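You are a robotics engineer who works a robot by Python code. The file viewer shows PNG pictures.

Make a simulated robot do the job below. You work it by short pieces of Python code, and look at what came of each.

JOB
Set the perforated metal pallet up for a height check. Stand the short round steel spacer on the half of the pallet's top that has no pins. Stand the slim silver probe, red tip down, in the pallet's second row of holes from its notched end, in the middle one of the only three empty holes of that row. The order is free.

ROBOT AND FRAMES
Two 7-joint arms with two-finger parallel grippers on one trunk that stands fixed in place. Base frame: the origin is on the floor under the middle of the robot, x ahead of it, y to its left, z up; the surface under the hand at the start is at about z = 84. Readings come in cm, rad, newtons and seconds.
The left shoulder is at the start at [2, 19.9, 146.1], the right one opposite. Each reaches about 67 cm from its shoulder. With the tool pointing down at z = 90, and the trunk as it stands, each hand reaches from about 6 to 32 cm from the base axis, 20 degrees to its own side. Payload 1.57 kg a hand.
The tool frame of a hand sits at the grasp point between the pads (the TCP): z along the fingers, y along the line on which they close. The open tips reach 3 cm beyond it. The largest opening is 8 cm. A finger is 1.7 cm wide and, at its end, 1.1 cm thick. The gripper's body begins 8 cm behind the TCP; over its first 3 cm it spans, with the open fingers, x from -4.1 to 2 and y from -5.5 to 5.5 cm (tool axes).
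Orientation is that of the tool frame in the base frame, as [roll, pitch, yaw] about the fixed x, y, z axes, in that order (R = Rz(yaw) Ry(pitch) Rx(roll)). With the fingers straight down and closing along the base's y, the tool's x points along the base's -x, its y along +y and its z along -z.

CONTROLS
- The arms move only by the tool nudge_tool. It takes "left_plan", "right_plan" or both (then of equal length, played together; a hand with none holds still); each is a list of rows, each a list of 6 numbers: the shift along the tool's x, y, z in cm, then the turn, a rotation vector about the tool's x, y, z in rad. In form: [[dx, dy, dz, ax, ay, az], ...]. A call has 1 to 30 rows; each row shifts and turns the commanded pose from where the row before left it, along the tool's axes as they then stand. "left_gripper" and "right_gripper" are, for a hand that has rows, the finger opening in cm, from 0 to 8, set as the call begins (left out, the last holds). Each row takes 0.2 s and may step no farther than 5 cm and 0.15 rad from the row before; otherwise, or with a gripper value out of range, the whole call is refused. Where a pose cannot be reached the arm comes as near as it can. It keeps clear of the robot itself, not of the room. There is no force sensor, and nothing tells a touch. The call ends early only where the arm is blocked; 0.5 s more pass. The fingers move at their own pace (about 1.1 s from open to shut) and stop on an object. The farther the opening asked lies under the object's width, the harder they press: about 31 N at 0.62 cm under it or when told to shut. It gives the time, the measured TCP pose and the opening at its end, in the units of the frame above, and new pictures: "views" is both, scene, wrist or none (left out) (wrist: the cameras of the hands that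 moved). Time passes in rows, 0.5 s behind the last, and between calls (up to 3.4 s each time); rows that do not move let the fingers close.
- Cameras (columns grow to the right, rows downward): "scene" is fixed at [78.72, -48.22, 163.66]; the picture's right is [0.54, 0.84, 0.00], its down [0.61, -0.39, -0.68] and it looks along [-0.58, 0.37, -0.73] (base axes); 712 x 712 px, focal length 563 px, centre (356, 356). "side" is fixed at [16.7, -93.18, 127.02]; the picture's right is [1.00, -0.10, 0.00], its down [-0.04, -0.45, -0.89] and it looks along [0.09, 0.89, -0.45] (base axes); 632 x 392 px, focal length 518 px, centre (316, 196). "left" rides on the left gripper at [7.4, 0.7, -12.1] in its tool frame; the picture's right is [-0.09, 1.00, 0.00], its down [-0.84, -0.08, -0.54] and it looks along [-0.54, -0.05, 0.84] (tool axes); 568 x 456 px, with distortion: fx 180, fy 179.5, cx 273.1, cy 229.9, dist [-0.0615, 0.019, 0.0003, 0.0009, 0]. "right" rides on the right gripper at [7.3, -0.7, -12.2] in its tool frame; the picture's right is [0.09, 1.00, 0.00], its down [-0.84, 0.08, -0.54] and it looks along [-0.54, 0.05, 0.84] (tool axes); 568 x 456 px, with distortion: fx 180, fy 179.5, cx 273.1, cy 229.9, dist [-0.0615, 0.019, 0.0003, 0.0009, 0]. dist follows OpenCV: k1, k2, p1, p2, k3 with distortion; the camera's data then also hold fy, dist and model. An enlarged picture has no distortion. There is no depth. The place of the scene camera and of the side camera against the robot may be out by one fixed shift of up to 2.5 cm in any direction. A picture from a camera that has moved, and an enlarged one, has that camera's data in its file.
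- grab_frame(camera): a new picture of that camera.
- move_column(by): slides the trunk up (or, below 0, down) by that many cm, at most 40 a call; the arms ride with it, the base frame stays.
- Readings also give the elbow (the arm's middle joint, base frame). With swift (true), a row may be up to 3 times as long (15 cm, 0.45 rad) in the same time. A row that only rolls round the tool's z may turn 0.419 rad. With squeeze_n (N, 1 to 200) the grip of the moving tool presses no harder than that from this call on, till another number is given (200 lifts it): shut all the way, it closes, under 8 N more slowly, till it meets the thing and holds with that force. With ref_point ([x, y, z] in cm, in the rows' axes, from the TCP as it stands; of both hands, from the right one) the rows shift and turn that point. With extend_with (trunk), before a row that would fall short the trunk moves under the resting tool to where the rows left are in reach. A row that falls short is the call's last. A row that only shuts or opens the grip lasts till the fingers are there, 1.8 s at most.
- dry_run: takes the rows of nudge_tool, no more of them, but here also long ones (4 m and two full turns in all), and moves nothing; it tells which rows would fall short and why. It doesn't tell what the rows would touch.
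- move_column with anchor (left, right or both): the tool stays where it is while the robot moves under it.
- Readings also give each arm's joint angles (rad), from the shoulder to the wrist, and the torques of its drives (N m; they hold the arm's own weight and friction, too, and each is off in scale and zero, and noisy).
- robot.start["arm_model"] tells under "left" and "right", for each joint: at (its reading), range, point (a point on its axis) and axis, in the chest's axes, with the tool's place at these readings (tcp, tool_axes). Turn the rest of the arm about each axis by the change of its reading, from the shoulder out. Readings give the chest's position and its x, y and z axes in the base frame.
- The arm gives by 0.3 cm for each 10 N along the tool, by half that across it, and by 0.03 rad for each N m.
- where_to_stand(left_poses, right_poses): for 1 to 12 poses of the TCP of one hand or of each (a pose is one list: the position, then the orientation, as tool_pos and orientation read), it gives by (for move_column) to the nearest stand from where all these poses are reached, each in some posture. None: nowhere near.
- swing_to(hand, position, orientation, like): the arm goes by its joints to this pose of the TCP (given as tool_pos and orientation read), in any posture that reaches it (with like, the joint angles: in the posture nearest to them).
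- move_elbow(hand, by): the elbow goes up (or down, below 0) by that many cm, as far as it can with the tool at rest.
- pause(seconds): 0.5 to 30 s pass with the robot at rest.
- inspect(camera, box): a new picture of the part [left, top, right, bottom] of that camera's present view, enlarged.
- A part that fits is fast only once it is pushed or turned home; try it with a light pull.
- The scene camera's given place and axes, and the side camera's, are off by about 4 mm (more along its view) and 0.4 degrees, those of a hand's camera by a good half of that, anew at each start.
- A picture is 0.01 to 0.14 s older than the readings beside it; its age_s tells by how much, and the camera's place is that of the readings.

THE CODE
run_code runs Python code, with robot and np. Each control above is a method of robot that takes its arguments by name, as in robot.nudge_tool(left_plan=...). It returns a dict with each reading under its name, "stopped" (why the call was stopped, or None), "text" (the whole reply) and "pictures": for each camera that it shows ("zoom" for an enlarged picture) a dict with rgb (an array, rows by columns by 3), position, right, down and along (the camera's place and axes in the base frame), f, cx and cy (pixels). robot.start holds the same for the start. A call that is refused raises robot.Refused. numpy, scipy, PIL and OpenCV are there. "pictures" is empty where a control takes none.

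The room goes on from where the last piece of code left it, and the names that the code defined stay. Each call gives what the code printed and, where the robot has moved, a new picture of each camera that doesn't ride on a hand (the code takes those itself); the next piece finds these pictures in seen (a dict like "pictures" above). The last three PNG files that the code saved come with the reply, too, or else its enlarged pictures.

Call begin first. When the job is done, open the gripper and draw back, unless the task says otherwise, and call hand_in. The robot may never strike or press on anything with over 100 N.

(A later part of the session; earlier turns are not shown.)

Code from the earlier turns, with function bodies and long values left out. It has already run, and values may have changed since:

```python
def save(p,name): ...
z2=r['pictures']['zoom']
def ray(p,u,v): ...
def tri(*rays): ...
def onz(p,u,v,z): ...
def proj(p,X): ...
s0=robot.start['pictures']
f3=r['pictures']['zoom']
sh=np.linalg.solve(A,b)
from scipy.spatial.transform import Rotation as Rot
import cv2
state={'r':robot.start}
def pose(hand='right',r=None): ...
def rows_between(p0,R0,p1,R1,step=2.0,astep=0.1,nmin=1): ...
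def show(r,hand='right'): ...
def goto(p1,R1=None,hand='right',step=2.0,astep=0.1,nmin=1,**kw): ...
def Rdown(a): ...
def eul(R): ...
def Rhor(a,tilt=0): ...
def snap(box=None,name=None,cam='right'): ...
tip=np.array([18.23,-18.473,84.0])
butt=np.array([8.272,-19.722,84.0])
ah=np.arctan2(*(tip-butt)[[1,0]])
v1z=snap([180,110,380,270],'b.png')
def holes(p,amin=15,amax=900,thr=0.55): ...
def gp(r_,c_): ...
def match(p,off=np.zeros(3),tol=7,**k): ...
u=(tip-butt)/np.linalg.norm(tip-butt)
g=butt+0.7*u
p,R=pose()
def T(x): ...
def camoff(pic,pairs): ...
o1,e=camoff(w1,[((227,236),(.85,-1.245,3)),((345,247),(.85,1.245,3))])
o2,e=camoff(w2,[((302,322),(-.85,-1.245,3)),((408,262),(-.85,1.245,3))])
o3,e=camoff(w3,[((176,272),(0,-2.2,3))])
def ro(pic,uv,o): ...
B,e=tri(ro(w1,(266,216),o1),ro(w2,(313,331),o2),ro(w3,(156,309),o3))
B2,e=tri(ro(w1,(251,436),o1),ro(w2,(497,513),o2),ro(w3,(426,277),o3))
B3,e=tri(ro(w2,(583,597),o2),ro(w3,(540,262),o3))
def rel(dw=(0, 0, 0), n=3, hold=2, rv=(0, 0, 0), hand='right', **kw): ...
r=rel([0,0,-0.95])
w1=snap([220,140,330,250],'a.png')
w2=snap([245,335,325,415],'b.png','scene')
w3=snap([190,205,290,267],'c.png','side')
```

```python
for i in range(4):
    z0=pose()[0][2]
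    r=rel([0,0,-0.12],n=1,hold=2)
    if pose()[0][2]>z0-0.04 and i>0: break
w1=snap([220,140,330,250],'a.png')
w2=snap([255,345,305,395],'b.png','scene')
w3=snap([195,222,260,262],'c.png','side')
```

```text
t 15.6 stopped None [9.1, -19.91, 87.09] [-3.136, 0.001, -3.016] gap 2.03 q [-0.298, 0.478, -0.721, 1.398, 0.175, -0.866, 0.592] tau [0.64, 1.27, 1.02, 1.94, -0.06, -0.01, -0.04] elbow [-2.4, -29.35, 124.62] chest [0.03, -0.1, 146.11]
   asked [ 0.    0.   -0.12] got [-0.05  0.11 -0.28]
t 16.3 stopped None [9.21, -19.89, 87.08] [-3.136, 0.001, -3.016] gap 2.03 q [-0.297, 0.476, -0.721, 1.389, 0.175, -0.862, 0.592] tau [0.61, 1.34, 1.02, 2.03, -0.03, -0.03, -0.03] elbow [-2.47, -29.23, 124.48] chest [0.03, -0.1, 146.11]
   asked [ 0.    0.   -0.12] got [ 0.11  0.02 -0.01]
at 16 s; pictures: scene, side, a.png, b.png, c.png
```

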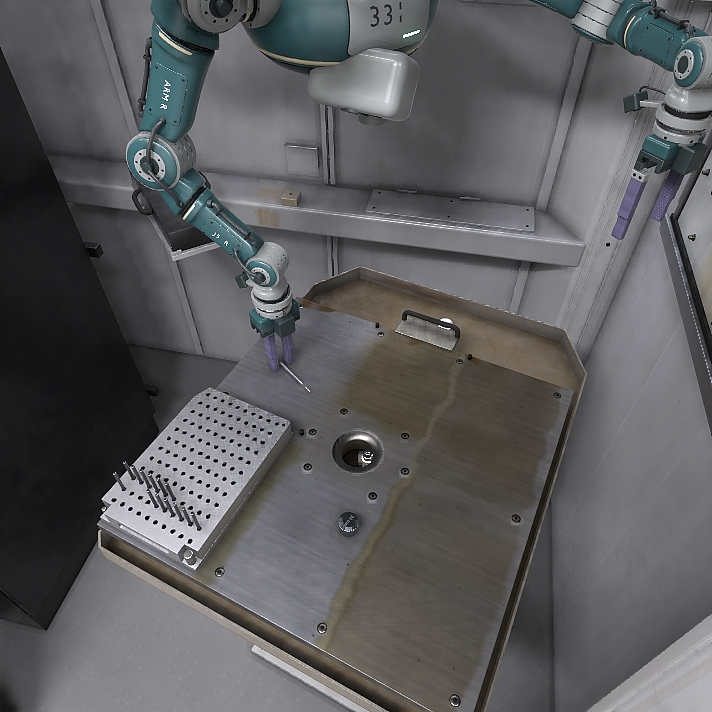

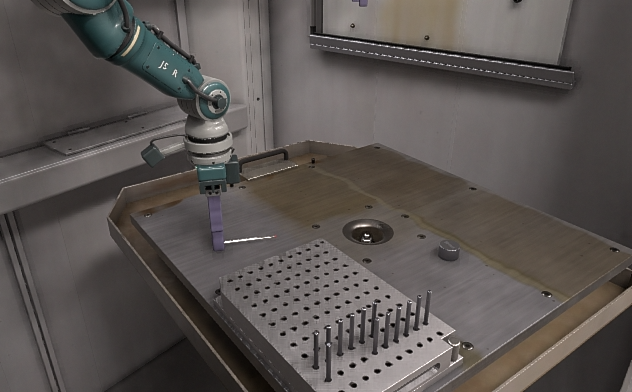

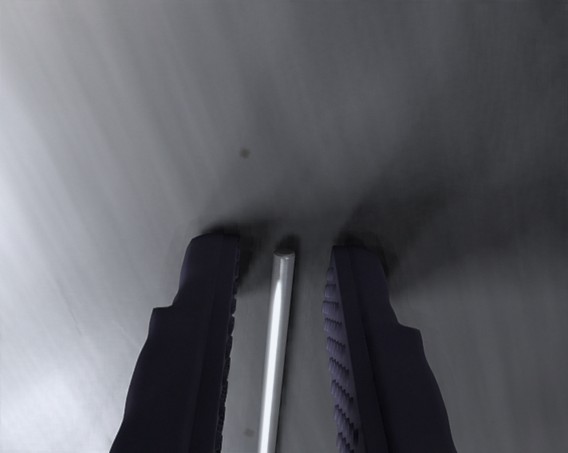

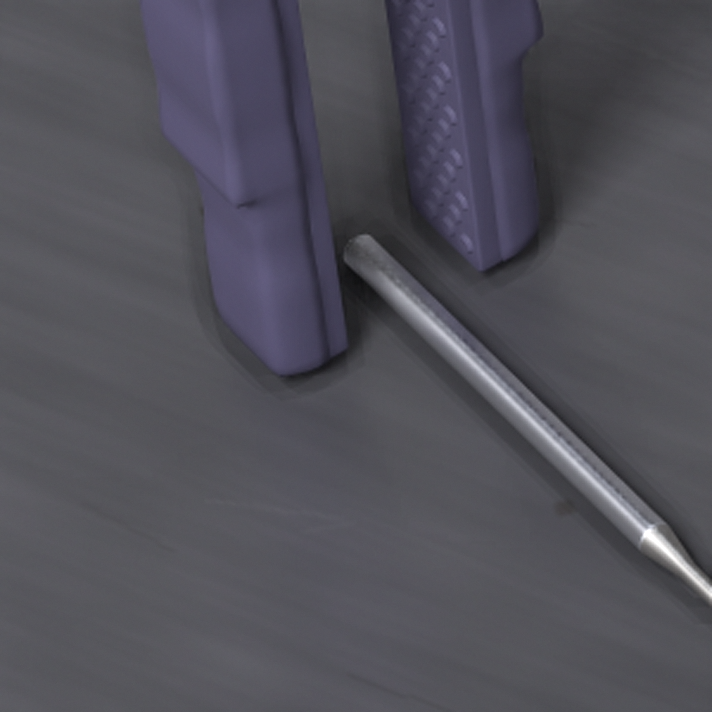

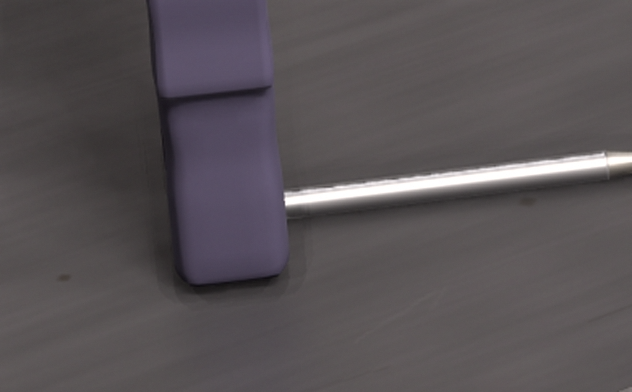

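```python
AM=robot.start['arm_model']
def fk(q,hand='right',chest=None,full=False):
    m=AM[hand];R=np.eye(3);t=np.zeros(3);pts=[];axs=[]
    for i in range(7):
        a=np.array(m['axis'][i]);a=a/np.linalg.norm(a);c=np.array(m['point'][i])
        pts.append(R@c+t);axs.append(R@a)
        Ri=Rot.from_rotvec(a*(q[i]-m['at'][i])).as_matrix()
        t=t+R@(c-Ri@c);R=R@Ri
    ch=np.array(state['r']['chest position'] if chest is None else chest)
    P=R@np.array(m['tcp'])+t+ch;RR=R@np.array(m['tool_axes']).T
    return (P,RR,np.array(pts)+ch,np.array(axs)) if full else (P,RR)
def q_(h='right'): return np.array(state['r'][h+'_joint angles'])
for q in ([-0.302, 0.483, -0.719, 1.41, 0.175, -0.873, 0.593],[-0.298, 0.478, -0.721, 1.398, 0.175, -0.866, 0.592],q_()): print(fk(q)[0])
def edge():
    w=snap([195,222,260,262],None,'side');a=np.asarray(w['rgb']).astype(float)
    s=(a[250:320,200:260,2]-a[250:320,200:260,1]).mean(1)
    hi=s[:15].mean();lo=s[-15:].mean()
    return 250+np.clip((s-lo)/(hi-lo),0,1).sum()
print(edge())
for i in range(3):
    r=rel([0,0,-0.1],n=1,hold=2);print(fk(q_())[0],edge())
w2=snap([255,345,305,395],'b.png','scene')
w3=snap([195,222,260,262],'c.png','side')
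```

```text
[  9.194 -20.065  87.33 ]
[  9.204 -20.001  87.174]
[  9.113 -20.098  87.049]
278.72260775450434
t 17.0 stopped None [9.13, -19.94, 87.02] [-3.136, 0.001, -3.016] gap 2.03 q [-0.295, 0.473, -0.723, 1.382, 0.176, -0.857, 0.59] tau [0.62, 1.36, 1.06, 1.92, -0.04, -0.01, -0.01] elbow [-2.65, -29.31, 124.39] chest [0.03, -0.1, 146.11]
   asked [ 0.   0.  -0.1] got [-0.08 -0.05 -0.06]
[  9.08  -20.014  86.954] 281.88575929426594
t 17.7 stopped None [9.14, -19.95, 87.01] [-3.138, 0.001, -3.016] gap 2.02 q [-0.293, 0.473, -0.723, 1.381, 0.178, -0.855, 0.588] tau [0.63, 1.97, 0.86, 1.66, -0.05, 0.12, -0.03] elbow [-2.65, -29.31, 124.39] chest [0.03, -0.11, 146.11]
   asked [ 0.   0.  -0.1] got [ 0.01 -0.01 -0.01]
[  9.186 -20.001  86.953] 282.21420848438595
t 18.4 stopped None [9.13, -19.96, 87.01] [3.141, 0.0, -3.017] gap 2.03 q [-0.293, 0.475, -0.721, 1.381, 0.183, -0.852, 0.585] tau [0.28, 2.29, 0.96, 0.66, -0.18, -0.13, -0.02] elbow [-2.38, -29.57, 124.71] chest [0.03, -0.11, 146.11]
   asked [ 0.   0.  -0.1] got [-0.01 -0.01  0.  ]
[  9.236 -20.052  86.959] 282.79335351242275
at 18 s; pictures: scene, side, b.png, c.png
```

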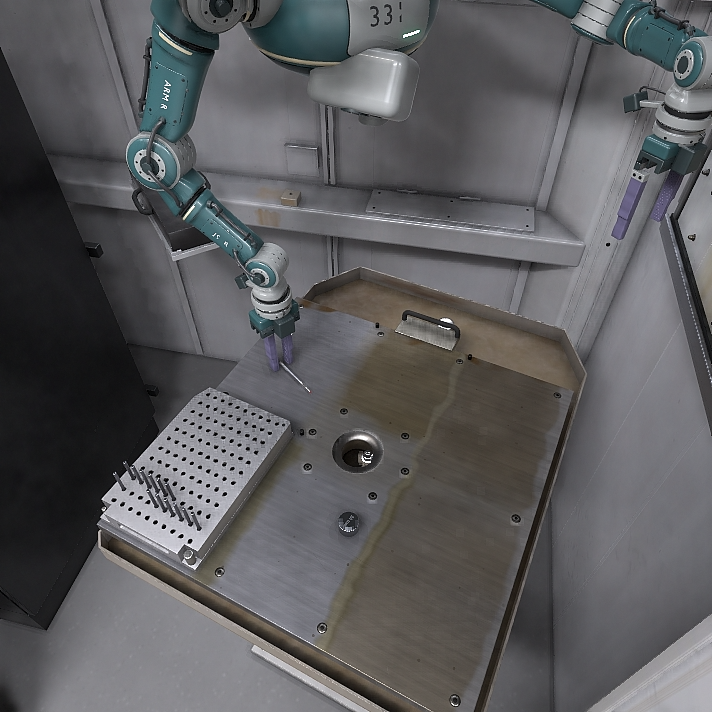

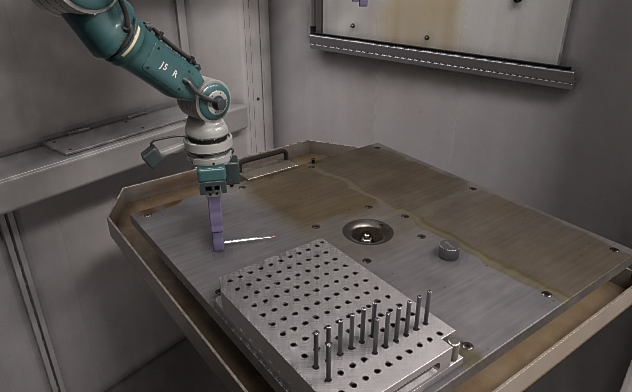

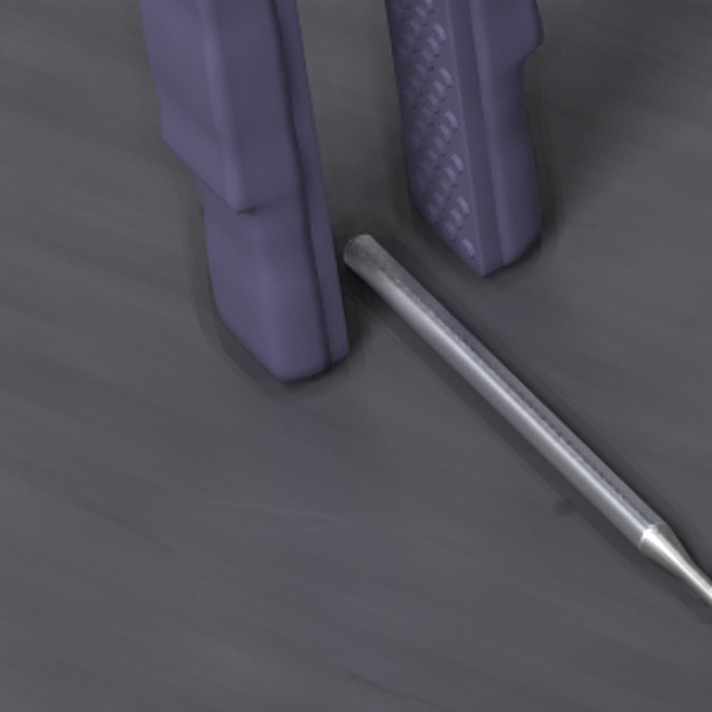

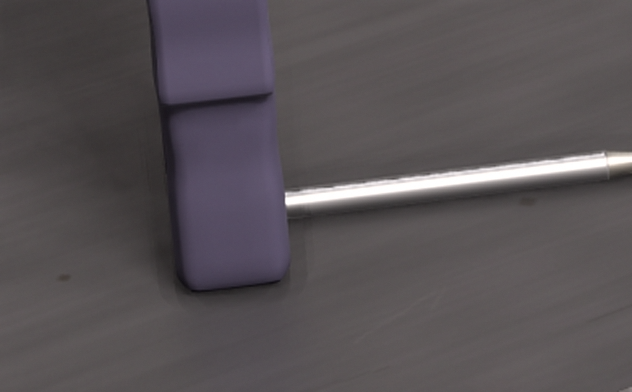

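```python
r=rel([0,0,0.2],n=1,hold=2);print(fk(q_())[0],edge())
r=robot.nudge_tool(right_plan=[[0.]*6]*6,right_gripper=0);state['r']=r;show(r)
w1=snap([220,140,330,250],'a.png')
w2=snap([245,335,325,415],'b.png','scene')
w3=snap([190,205,290,267],'c.png','side')
```

```text
t 19.1 stopped None [9.13, -19.96, 87.01] [-3.141, 0.002, -3.017] gap 2.04 q [-0.295, 0.476, -0.721, 1.382, 0.182, -0.852, 0.586] tau [0.29, 1.68, 1.03, 0.97, -0.18, -0.24, -0.02] elbow [-2.38, -29.57, 124.71] chest [0.03, -0.1, 146.1]
   asked [0.  0.  0.2] got [0. 0. 0.]
[  9.151 -20.079  86.95 ] 283.0352762675433
t 20.9 stopped None [9.08, -20.18, 86.94] [-3.141, 0.0, -3.017] gap 0.37 q [-0.297, 0.478, -0.721, 1.382, 0.183, -0.85, 0.586] tau [0.63, 1.66, 1.08, 1.84, -0.05, 0.03, -0.03] elbow [-2.51, -29.45, 124.32] chest [0.03, -0.1, 146.11]
at 21 s; pictures: scene, side, a.png, b.png, c.png
```

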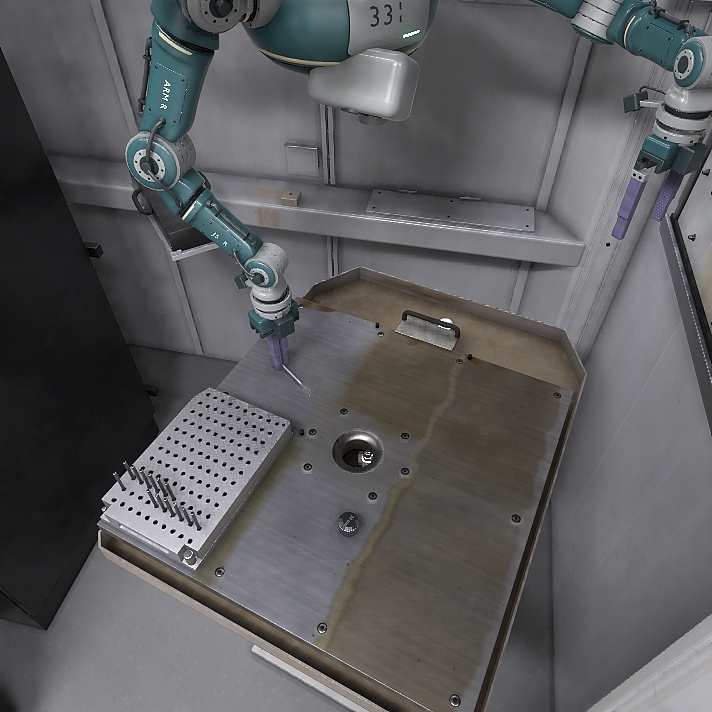

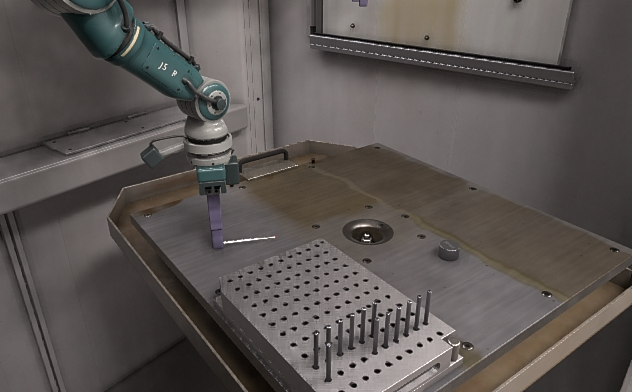

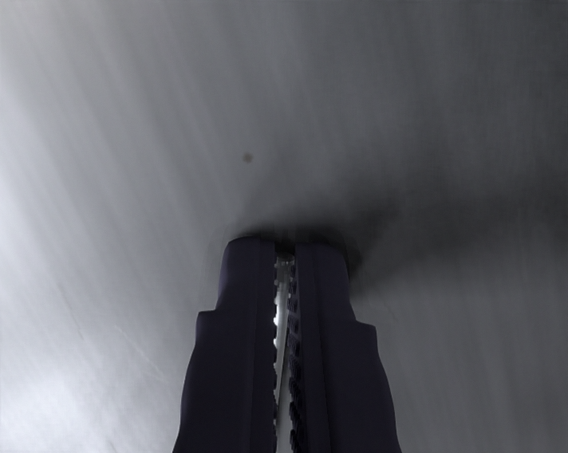

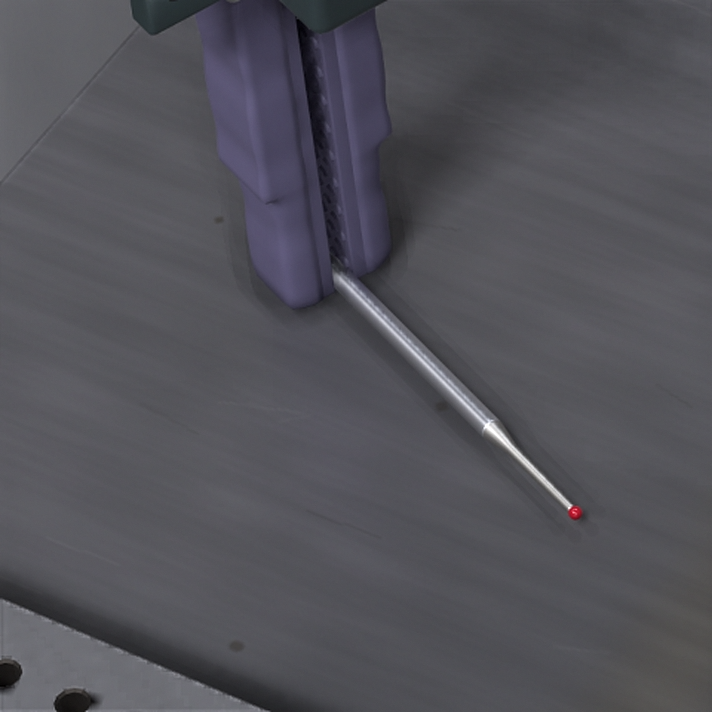

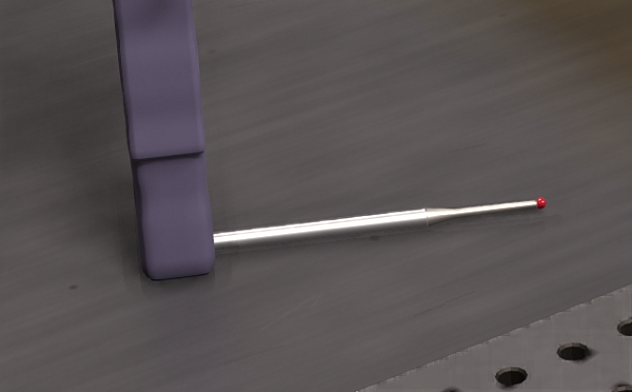

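```python
r=rel([0,0,3],n=6,hold=2)
w1=snap([220,140,330,250],'a.png')
w2=snap([245,325,325,405],'b.png','scene')
w3=snap([190,195,290,257],'c.png','side')
```

```text
t 22.6 stopped None [9.09, -19.93, 90.0] [-3.141, 0.0, -3.017] gap 0.37 q [-0.358, 0.55, -0.696, 1.593, 0.182, -0.972, 0.62] tau [0.8, 1.58, 0.96, 1.79, -0.03, 0.11, -0.05] elbow [-3.39, -31.06, 125.45] chest [0.03, -0.1, 146.11]
   asked [0 0 3] got [0.01 0.25 3.06]
at 23 s; pictures: scene, side, a.png, b.png, c.png
```

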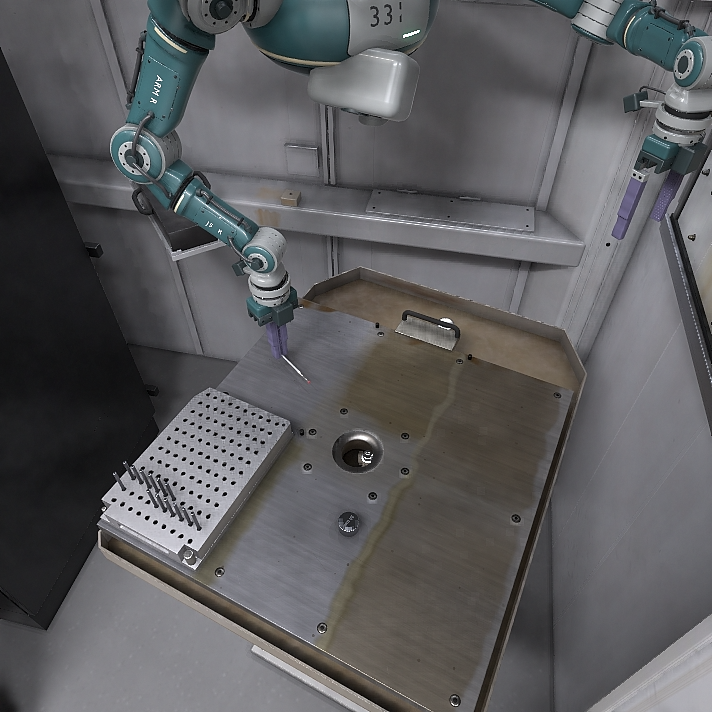

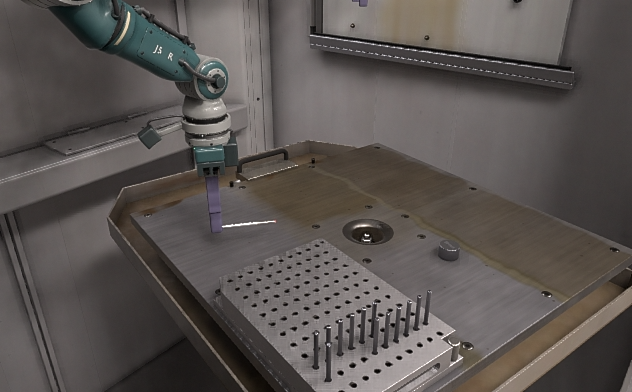

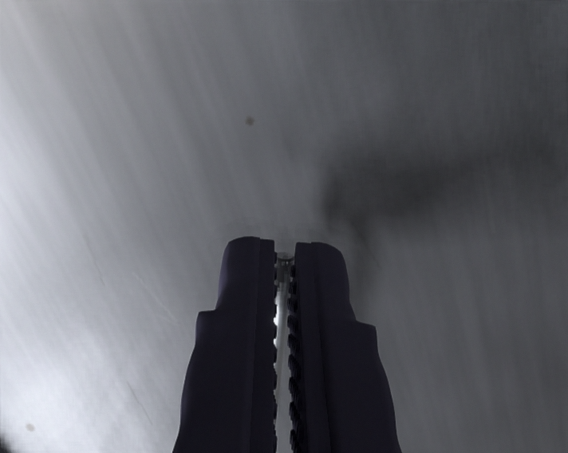

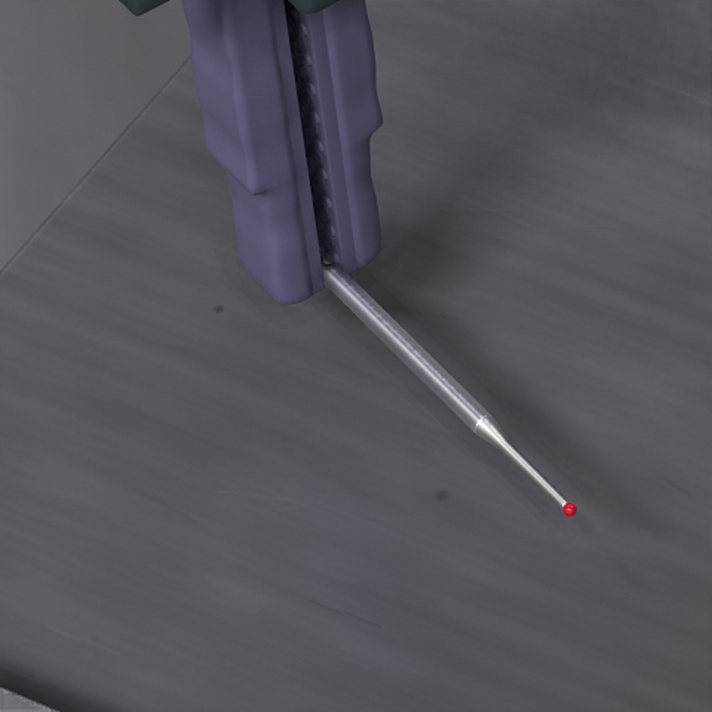

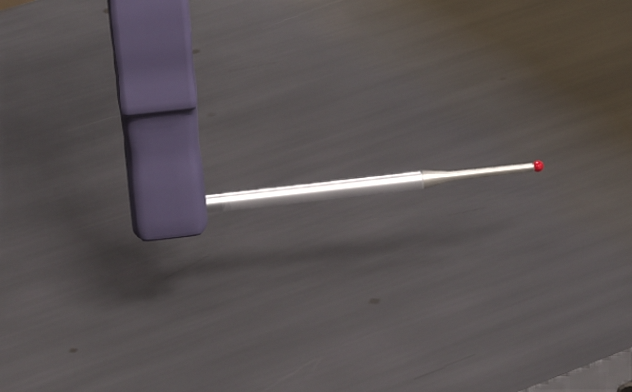

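```python
from scipy.optimize import least_squares
lim=np.array(AM['right']['range'])
def ik(P,R,q0,chest,hand='right',w=0.05):
    def f(q):
        p,r=fk(q,hand,chest)
        return np.r_[p-P,20*Rot.from_matrix(R.T@r).as_rotvec(),w*(q-q0)]
    s=least_squares(f,np.clip(q0,lim[:,0]+.051,lim[:,1]-.051),bounds=(lim[:,0]+.05,lim[:,1]-.05))
    return s.x,np.linalg.norm(s.fun[:6])
H=gp(2,3)+[0.2,-0.2,0.2]
rng=np.random.default_rng(0)
Ri=Rhor(np.radians(-59))
for dz in (-15,-20,-25):
  for h in (6,):
    P=H+[0,0,h]-2.8*Ri[:,2]
    print(dz,h,P)
    for k in range(7):
        q0=rng.uniform(lim[:,0],lim[:,1]) if k else q_()
        q,e=ik(P,Ri,q0,[0,-.1,146.1+dz])
        if e<0.1: print('  ',q,fk(q,'right',[0,-.1,146.1+dz],True)[2][[3,5]].round(1).tolist())
```

```text
-15 6 [ 24.218 -50.077  93.943]
   [ 0.058  0.852 -1.147  1.221 -0.764 -1.608 -0.56 ] [[4.1, -36.4, 113.7], [13.4, -32.1, 93.9]]
   [ 0.369  0.883 -1.695  1.222  2.694  1.733  2.762] [[7.9, -36.8, 115.0], [13.4, -32.1, 93.9]]
   [ 0.785 -0.031  2.516  1.221 -1.83   1.249 -2.56 ] [[17.4, -20.8, 112.7], [13.4, -32.1, 93.9]]
   [ 0.47  -0.258  1.872  1.222 -1.245  0.835 -2.575] [[12.1, -16.3, 109.6], [13.4, -32.1, 93.9]]
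   [ 0.684 -0.141  2.28   1.222 -1.622  1.09  -2.533] [[15.8, -18.6, 111.5], [13.4, -32.1, 93.9]]
   [ 0.436 -0.267  1.812  1.222 -1.183  0.8   -2.593] [[11.5, -16.1, 109.3], [13.4, -32.1, 93.9]]
-20 6 [ 24.218 -50.077  93.943]
   [-0.056  1.035 -1.008  1.575 -0.757 -1.691 -0.708] [[2.6, -39.4, 111.9], [13.4, -32.1, 93.9]]
   [-0.401  0.124  0.368  1.575 -1.711 -0.711 -1.059] [[-5.0, -23.9, 103.4], [13.4, -32.1, 93.9]]
   [ 0.212  1.086 -1.393  1.575 -0.597 -1.785 -0.589] [[5.3, -40.0, 113.1], [13.4, -32.1, 93.9]]
   [ 0.113  1.074 -1.254  1.575 -0.653 -1.755 -0.632] [[4.3, -39.8, 112.7], [13.4, -32.1, 93.9]]
   [ 0.008 -0.336  1.103  1.575  2.812 -0.295  0.159] [[3.4, -14.3, 102.8], [13.4, -32.1, 93.9]]
   [ 0.293  1.091 -1.505  1.575 -0.551 -1.807 -0.554] [[6.0, -40.0, 113.4], [13.4, -32.1, 93.9]]
-25 6 [ 24.218 -50.077  93.943]
   [-0.152  1.205 -0.894  1.854 -0.703 -1.765 -0.801] [[2.0, -41.6, 110.5], [13.4, -32.1, 93.9]]
   [-0.092 -0.35   0.972  1.854 -2.812 -0.066 -0.446] [[1.3, -13.8, 97.9], [13.4, -32.1, 93.9]]
   [2.917 1.961 2.345 1.854 2.407 1.74  2.311] [[1.4, -41.4, 110.1], [13.4, -32.1, 94.0]]
   [2.849 1.989 2.44  1.854 2.373 1.711 2.28 ] [[0.7, -41.2, 109.7], [13.4, -32.1, 94.0]]
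   [-0.555  0.865 -0.212  1.854 -1.005 -1.446 -1.076] [[-4.2, -37.8, 106.2], [13.4, -32.1, 93.9]]
at 23 s; pictures: none, as the robot has not moved
```

```python
r=goto([13,-27,103],step=1.5)
tipT=np.array([-9.3,0,2.8])
ch=[0.03,-.1,146.11]
Pend=H+[0,0,9.3+9+18]-2.8*Ri[:,2]
qe,e=ik(Pend,Ri,np.array([-0.056,1.035,-1.008,1.575,-0.757,-1.691,-0.708]),ch);print(Pend,qe,e)
qs=q_()
path=[fk(qs+(qe-qs)*s,'right',ch) for s in np.linspace(0,1,29)]
rows=[]
for (p0,R0),(p1,R1) in zip(path[:-1],path[1:]):
    rows.append([float(x) for x in np.r_[R0.T@(p1-p0),Rot.from_matrix(R0.T@R1).as_rotvec()]])
print(np.linalg.norm(np.array(rows)[:,:3],axis=1).max(),np.linalg.norm(np.array(rows)[:,3:],axis=1).max())
for p_,R_ in path[::4]: print(p_,'tip',p_+R_@tipT,'z',R_[:,2],'cam',p_+R_@[7.3,0,-12])
print(robot.dry_run(right_plan=rows)['text'])
```

```text
t 25.2 stopped None [12.84, -27.05, 102.92] [3.141, 0.002, -3.017] gap 0.37 q [-0.506, 1.056, -0.412, 2.19, 0.569, -1.203, 0.67] tau [1.54, 3.51, 2.59, 1.88, -0.08, -0.09, -0.06] elbow [-2.2, -40.08, 133.74] chest [0.03, -0.1, 146.11]
[ 24.218 -50.077 124.243] [-0.079  1.424 -0.967  2.101 -0.57  -1.867 -0.802] 0.0001694333577346347
1.3456822686458951 0.096189419993241
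[ 12.873 -27.18  102.84 ] tip [ 22.102 -26.024 100.043] z [ 0.    -0.001 -1.   ] cam [  5.625 -28.077 114.838]
[ 14.042 -31.812 103.247] tip [ 22.593 -28.493 100.053] z [ 0.044 -0.211 -0.977] cam [  6.895 -32.352 115.327]
[ 15.702 -36.374 104.69 ] tip [ 22.991 -31.625 100.373] z [ 0.115 -0.409 -0.905] cam [  8.857 -36.091 116.953]
[ 17.662 -40.58  107.155] tip [ 23.422 -35.435 101.265] z [ 0.202 -0.583 -0.787] cam [ 11.165 -38.905 119.495]
[ 19.705 -44.189 110.541] tip [ 23.962 -39.77  103.012] z [ 0.295 -0.72  -0.628] cam [ 13.471 -40.596 122.605]
[ 21.608 -47.026 114.676] tip [ 24.602 -44.324 105.841] z [ 0.384 -0.814 -0.436] cam [ 15.49  -41.168 125.881]
[ 23.168 -48.994 119.33 ] tip [ 25.231 -48.697 109.844] z [ 0.46  -0.86  -0.222] cam [ 17.036 -40.802 128.953]
[ 24.218 -50.077 124.243] tip [ 25.66  -52.478 114.943] z [ 0.515 -0.857  0.   ] cam [ 18.038 -39.791 131.543]
every row is in reach
at 25 s; pictures: scene, side
```

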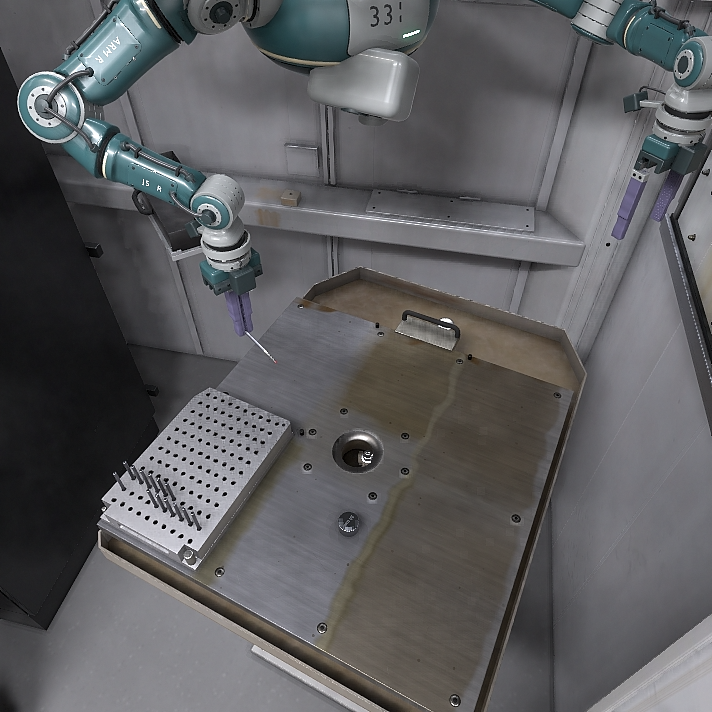

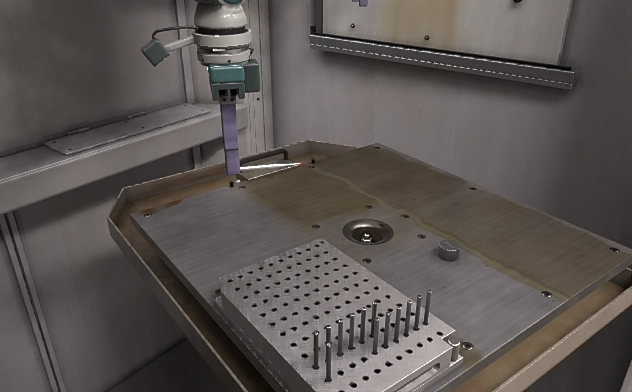

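```python
r=robot.nudge_tool(right_plan=rows+[[0.]*6]*2);state['r']=r;show(r)
print(eul(Ri), pose()[1])
w1=snap(None,'a.png')
```

```text
t 31.4 stopped None [24.45, -49.74, 124.27] [1.314, -1.568, 0.802] gap 0.37 q [-0.143, 1.41, -0.885, 2.103, -0.586, -1.857, -0.833] tau [1.8, 7.26, 3.56, 0.9, -0.46, -0.95, 0.01] elbow [2.64, -43.28, 139.89] chest [0.03, -0.1, 146.11]
solution.py:74: UserWarning: Gimbal lock detected. Setting third angle to zero since it is not possible to uniquely determine all angles.
[2.111848394913139, -1.5707963267948966, 0.0] [[ 0.002 -0.855  0.519]
 [ 0.002 -0.519 -0.855]
 [ 1.     0.003  0.001]]
at 31 s; pictures: scene, side, a.png
```

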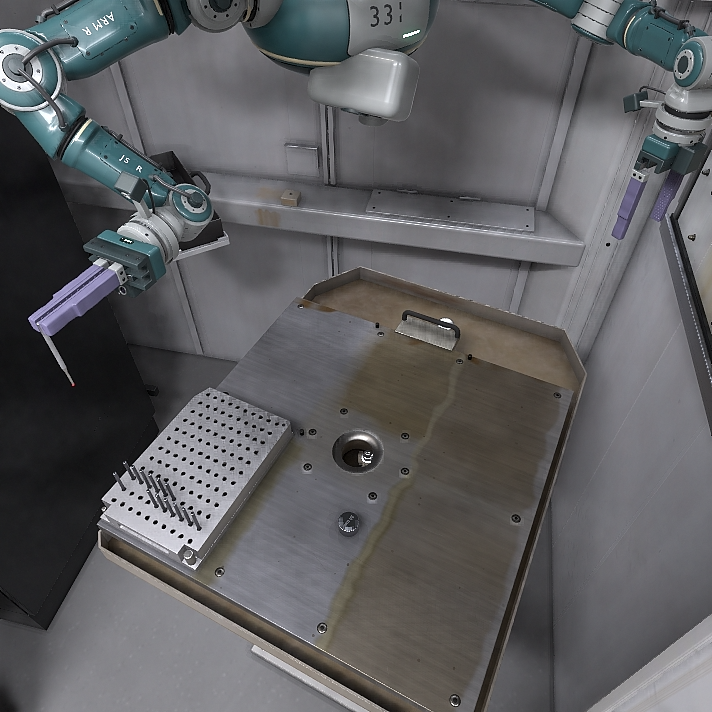

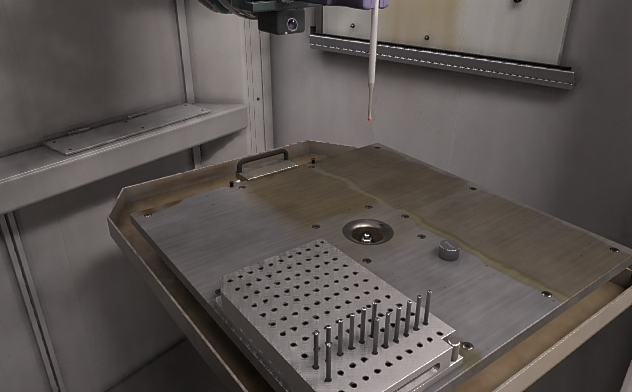

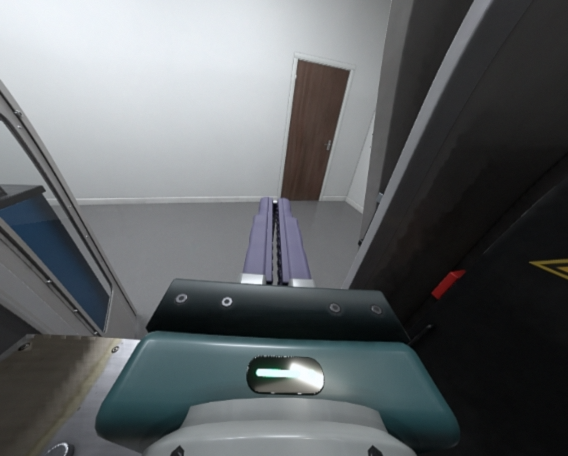

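```python
r=robot.move_column(by=-10,anchor='left');state['r']=r;show(r);show(r,'left')
if not r['stopped']:
    r=robot.move_column(by=-9,anchor='left');state['r']=r;show(r);show(r,'left')
```

```text
t 33.6 stopped None [24.39, -49.73, 114.37] [1.554, -1.569, 0.561] gap 0.37 q [-0.129, 1.408, -0.904, 2.098, -0.586, -1.859, -0.827] tau [2.27, 6.51, 3.38, 0.69, -0.53, -0.81, -0.03] elbow [2.73, -43.09, 130.29] chest [-0.11, -0.02, 136.3]
t 33.6 stopped None [39.72, 29.54, 117.76] [3.141, 0.0, -3.141] gap 8.01 q [1.288, 0.836, -0.998, 1.367, 1.302, -1.876, 0.433] tau [7.17, 0.59, 2.85, 1.39, -0.04, 0.08, 0.0] elbow [19.13, 36.33, 132.61] chest [-0.11, -0.02, 136.3]
t 35.4 stopped None [24.35, -49.82, 107.37] [1.499, -1.567, 0.618] gap 0.37 q [-0.113, 1.415, -0.92, 2.105, -0.579, -1.862, -0.824] tau [2.55, 6.4, 3.46, 0.59, -0.55, -0.73, -0.03] elbow [2.97, -43.12, 122.83] chest [-0.07, 0.08, 129.31]
t 35.4 stopped None [39.67, 29.61, 117.73] [3.141, 0.0, -3.141] gap 8.01 q [1.532, 0.803, -1.068, 1.276, 1.395, -2.014, 0.426] tau [7.4, -0.29, 2.72, 1.45, -0.1, 0.12, 0.02] elbow [20.44, 35.48, 129.84] chest [-0.07, 0.08, 129.31]
at 35 s; pictures: scene, side
```

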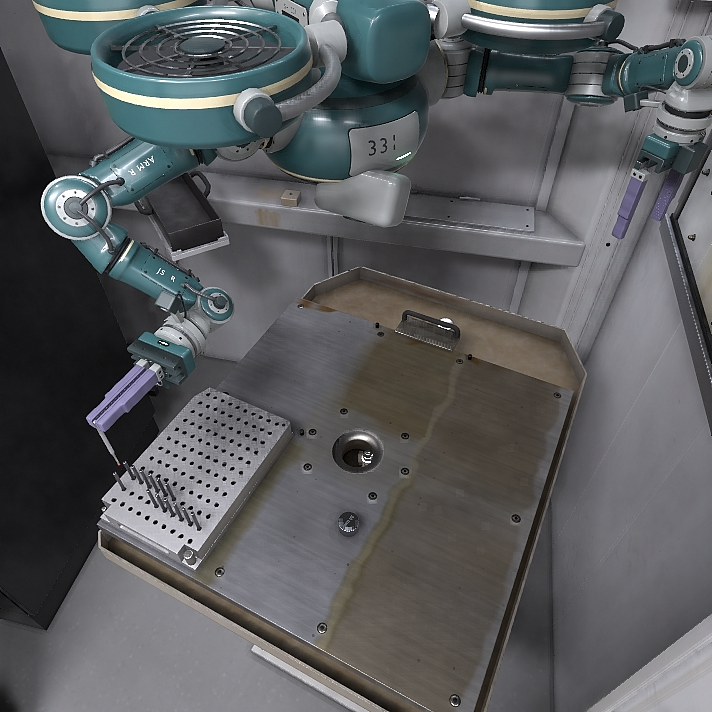

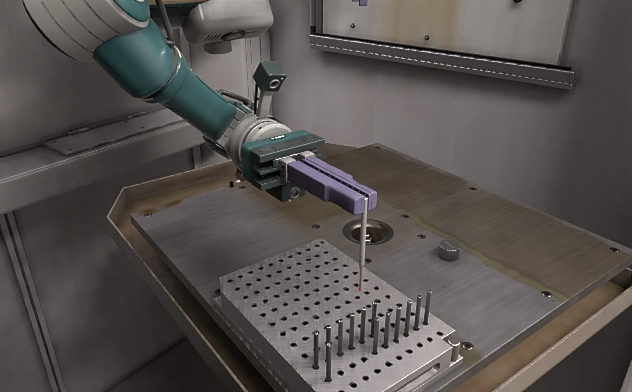

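```python
SC=s0['scene'];SD=s0['side']
def zoom_at(cam,Xf,half=30,name=None):
    base=SC if cam=='scene' else SD
    u,v=proj(base,Xf);hv=half if cam=='scene' else half*392/632
    box=[int(round(u-half)),int(round(v-hv)),int(round(u+half)),int(round(v+hv))]
    Hh,W=base['rgb'].shape[:2]
    if box[3]>Hh: box[1]-=box[3]-Hh;box[3]=Hh
    return snap(box,name,cam)
def red(p):
    a=np.asarray(p['rgb']).astype(float);m=((a[...,0]-a[...,1]>40)&(a[...,0]>1.7*a[...,1])).astype(np.uint8)
    n,l,st,c=cv2.connectedComponentsWithStats(m)
    if n<2: return None
    i=1+st[1:,4].argmax();pts=np.argwhere(l==i)[:,::-1].astype(np.float32)
    (x,y),rad=cv2.minEnclosingCircle(pts);return x,y,rad
def tipmeas(half=50,names=(None,None)):
    p,R=pose();X=p+R@tipT-sh
    a=zoom_at('scene',X,half,names[0]);b=zoom_at('side',X,half,names[1])
    ra,rb=red(a),red(b)
    Xf,e=tri(ray(a,*ra[:2]),ray(b,*rb[:2]))
    return Xf,e[0],a,b,ra,rb
Hf=np.array([24.585,-52.642,86.1])
for i in range(3):
    Xf,e,a,b,ra,rb=tipmeas(names=('a.png','b.png'));print(Xf,Xf-Hf,e,ra,rb)
    r=robot.pause(seconds=1.5);state['r']=r;show(r)
```

```text
[ 24.989 -52.884  96.265] [ 0.404 -0.242 10.165] 0.005598430991422981 (348.26922607421875, 372.1153869628906, 8.758016586303711) (323.84783935546875, 210.45652770996094, 9.49911880493164)
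t 36.9 stopped None [24.35, -49.81, 107.32] [1.567, -1.567, 0.548] gap 0.37 q [-0.113, 1.414, -0.92, 2.103, -0.581, -1.861, -0.824] tau [2.21, 6.71, 3.63, 0.63, -0.51, -0.84, -0.02] elbow [2.97, -43.12, 122.83] chest [-0.07, 0.08, 129.32]
[ 24.989 -52.877  96.245] [ 0.404 -0.235 10.145] 0.0025675891016728324 (349.0, 365.0, 8.602425575256348) (324.1708068847656, 211.5745391845703, 9.525428771972656)
t 38.4 stopped None [24.35, -49.81, 107.32] [1.556, -1.568, 0.559] gap 0.37 q [-0.113, 1.414, -0.92, 2.103, -0.581, -1.861, -0.824] tau [2.29, 6.54, 3.49, 0.8, -0.52, -0.84, -0.03] elbow [2.97, -43.12, 122.83] chest [-0.07, 0.08, 129.32]
[ 24.991 -52.88   96.246] [ 0.406 -0.238 10.146] 0.002362790957534183 (348.875, 365.125, 8.77684497833252) (324.2944030761719, 211.6495361328125, 9.439732551574707)
t 39.9 stopped None [24.51, -49.83, 107.32] [1.559, -1.569, 0.556] gap 0.37 q [-0.113, 1.414, -0.92, 2.103, -0.581, -1.861, -0.824] tau [2.25, 6.63, 3.52, 0.8, -0.5, -0.85, -0.01] elbow [2.97, -43.12, 122.83] chest [-0.07, 0.08, 129.32]
at 40 s; pictures: scene, side, a.png, b.png
```

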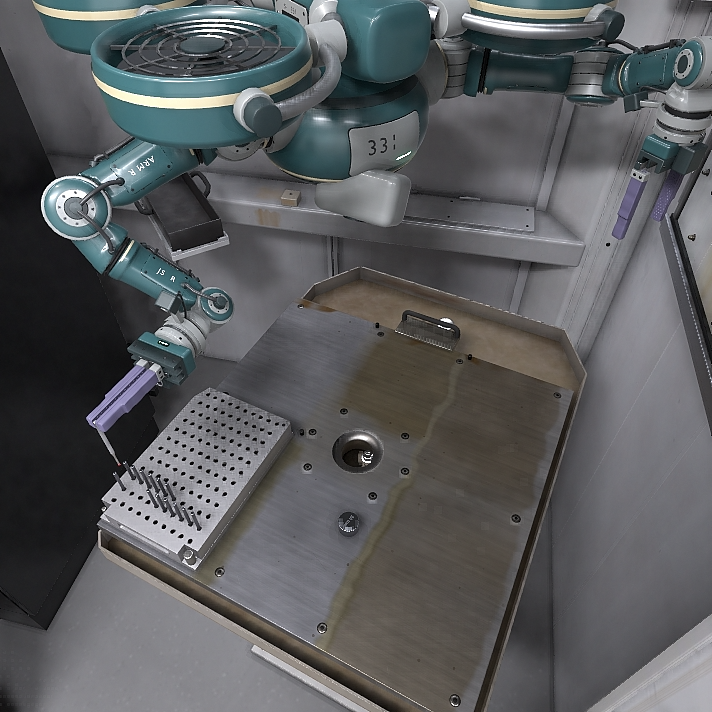

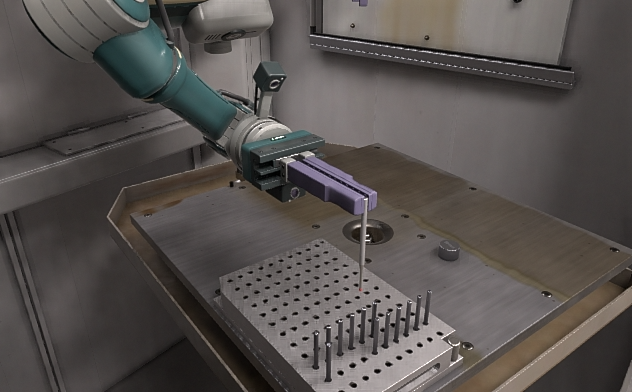

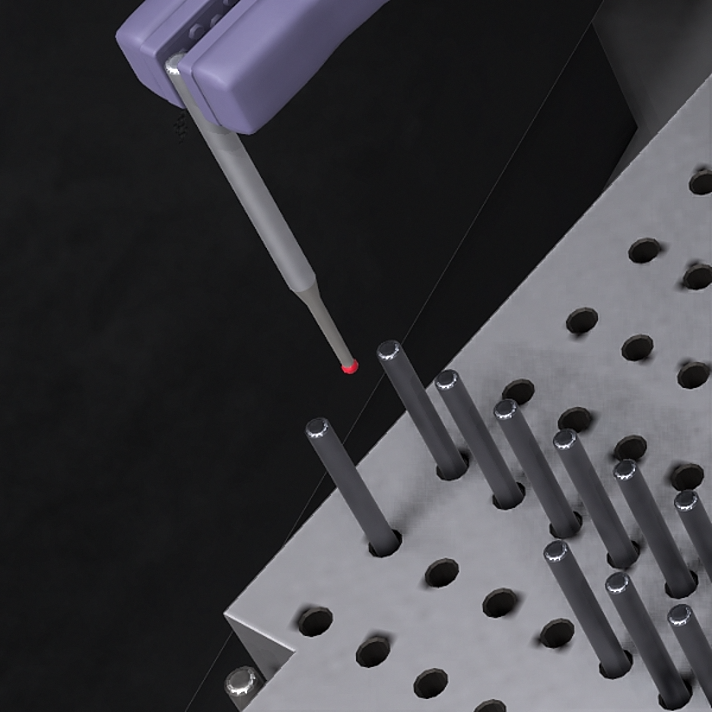

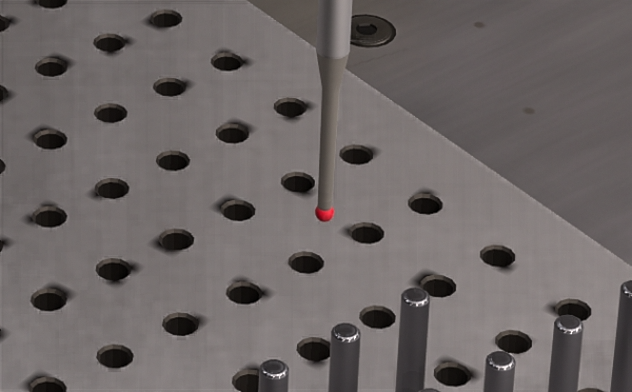

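```python
print('butt-ish',proj(a,Xf+[0,0,10]))
ha=zoom_at('scene',Hf,22,'a.png');hb=zoom_at('side',Hf,30,'b.png')
print(proj(ha,Hf),proj(hb,Hf))
pb=zoom_at('side',Xf+[0,0,5],90,'c.png')
print(proj(pb,Xf),proj(pb,Xf+[0,0,10]))
```

```text
butt-ish [175.616  58.291]
[357.588 352.657] [321.199 198.291]
[310.099 348.201] [325.292  27.612]
at 40 s; pictures: a.png, b.png, c.png
```

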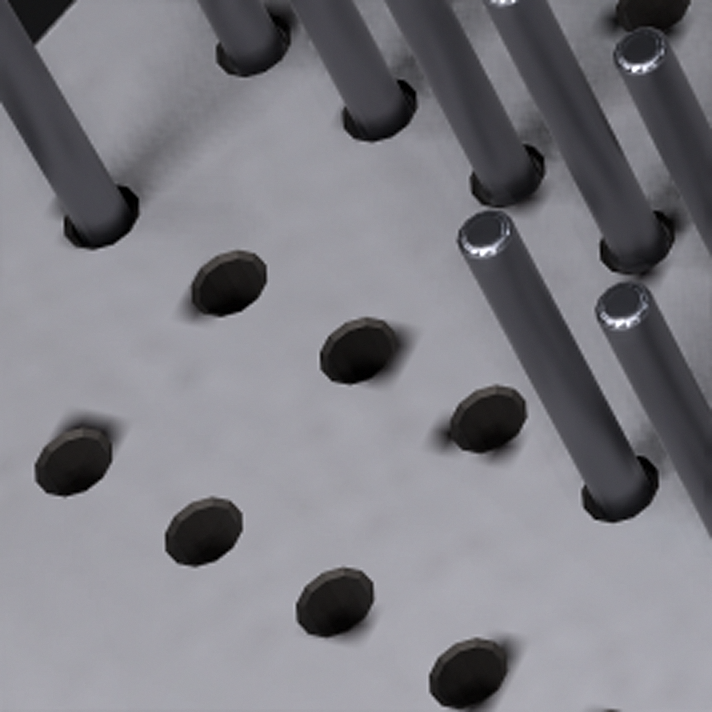

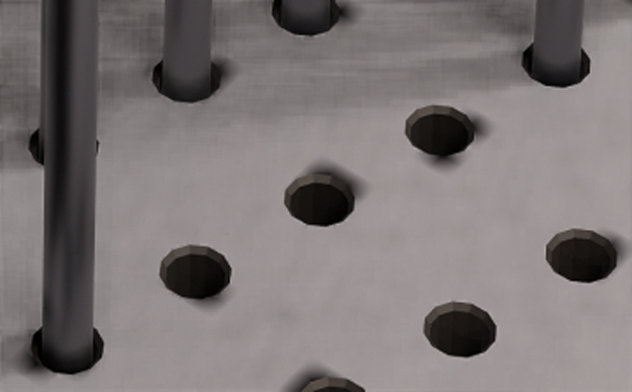

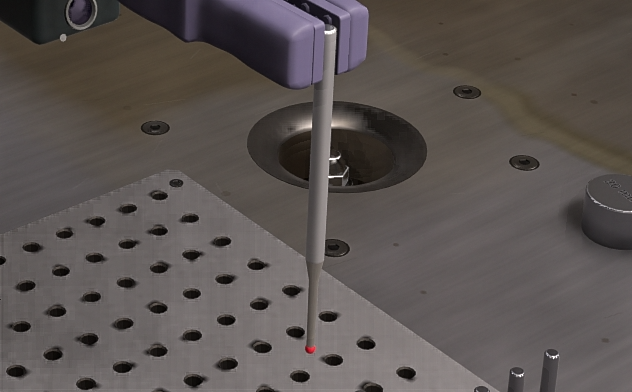

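```python
Hf,e=tri(ray(ha,358.5,350.5),ray(hb,319.5,199));print(Hf,e)
Bf,e=tri(ray(a,173,63),ray(pb,330,29));print(Bf,e,Bf-Xf)
print('pin dir',tri(ray(a,317,427),ray(z2,290,284))[0]-tri(ray(ha,101,216),ray(hb,68,349))[0])
d=Hf+[0,0,6]-Xf
r=rel(d,n=5)
Xf,e,a,b,ra,rb=tipmeas();print(Xf-Hf,e)
d=Hf+[0,0,3]-Xf
r=rel(d,n=5)
Xf,e,a,b,ra,rb=tipmeas(names=('a.png','b.png'));print(Xf-Hf,e)
w=snap([150,130,450,392],'c.png','side')
```

```text
[ 24.566 -52.635  86.087] [np.float64(0.006021489120352659), np.float64(0.0060214891203547605)]
[ 25.089 -52.955 106.247] [np.float64(0.013732192726897699), np.float64(0.013732192726906041)] [ 0.098 -0.076 10.002]
pin dir [-0.01   0.03   4.775]
t 41.3 stopped None [23.86, -49.58, 103.08] [1.687, -1.567, 0.43] gap 0.37 q [-0.117, 1.264, -0.956, 1.929, -0.672, -1.815, -0.794] tau [2.36, 6.99, 3.55, 0.95, -0.42, -0.84, -0.03] elbow [2.55, -42.02, 120.02] chest [-0.07, 0.08, 129.32]
   asked [-0.425  0.245 -4.158] got [-0.65  0.25 -4.24]
[-0.107 -0.087  5.931] 0.004818237829115113
t 42.8 stopped None [24.14, -49.53, 100.33] [1.494, -1.568, 0.624] gap 0.37 q [-0.094, 1.15, -0.976, 1.778, -0.723, -1.765, -0.775] tau [1.92, 6.88, 3.34, 0.94, -0.42, -0.83, -0.05] elbow [2.58, -41.14, 117.17] chest [-0.07, 0.08, 129.32]
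   asked [ 0.107  0.087 -2.931] got [ 0.28  0.05 -2.75]
[0.172 0.058 3.062] 0.004912104189074138
at 43 s; pictures: scene, side, a.png, b.png, c.png
```

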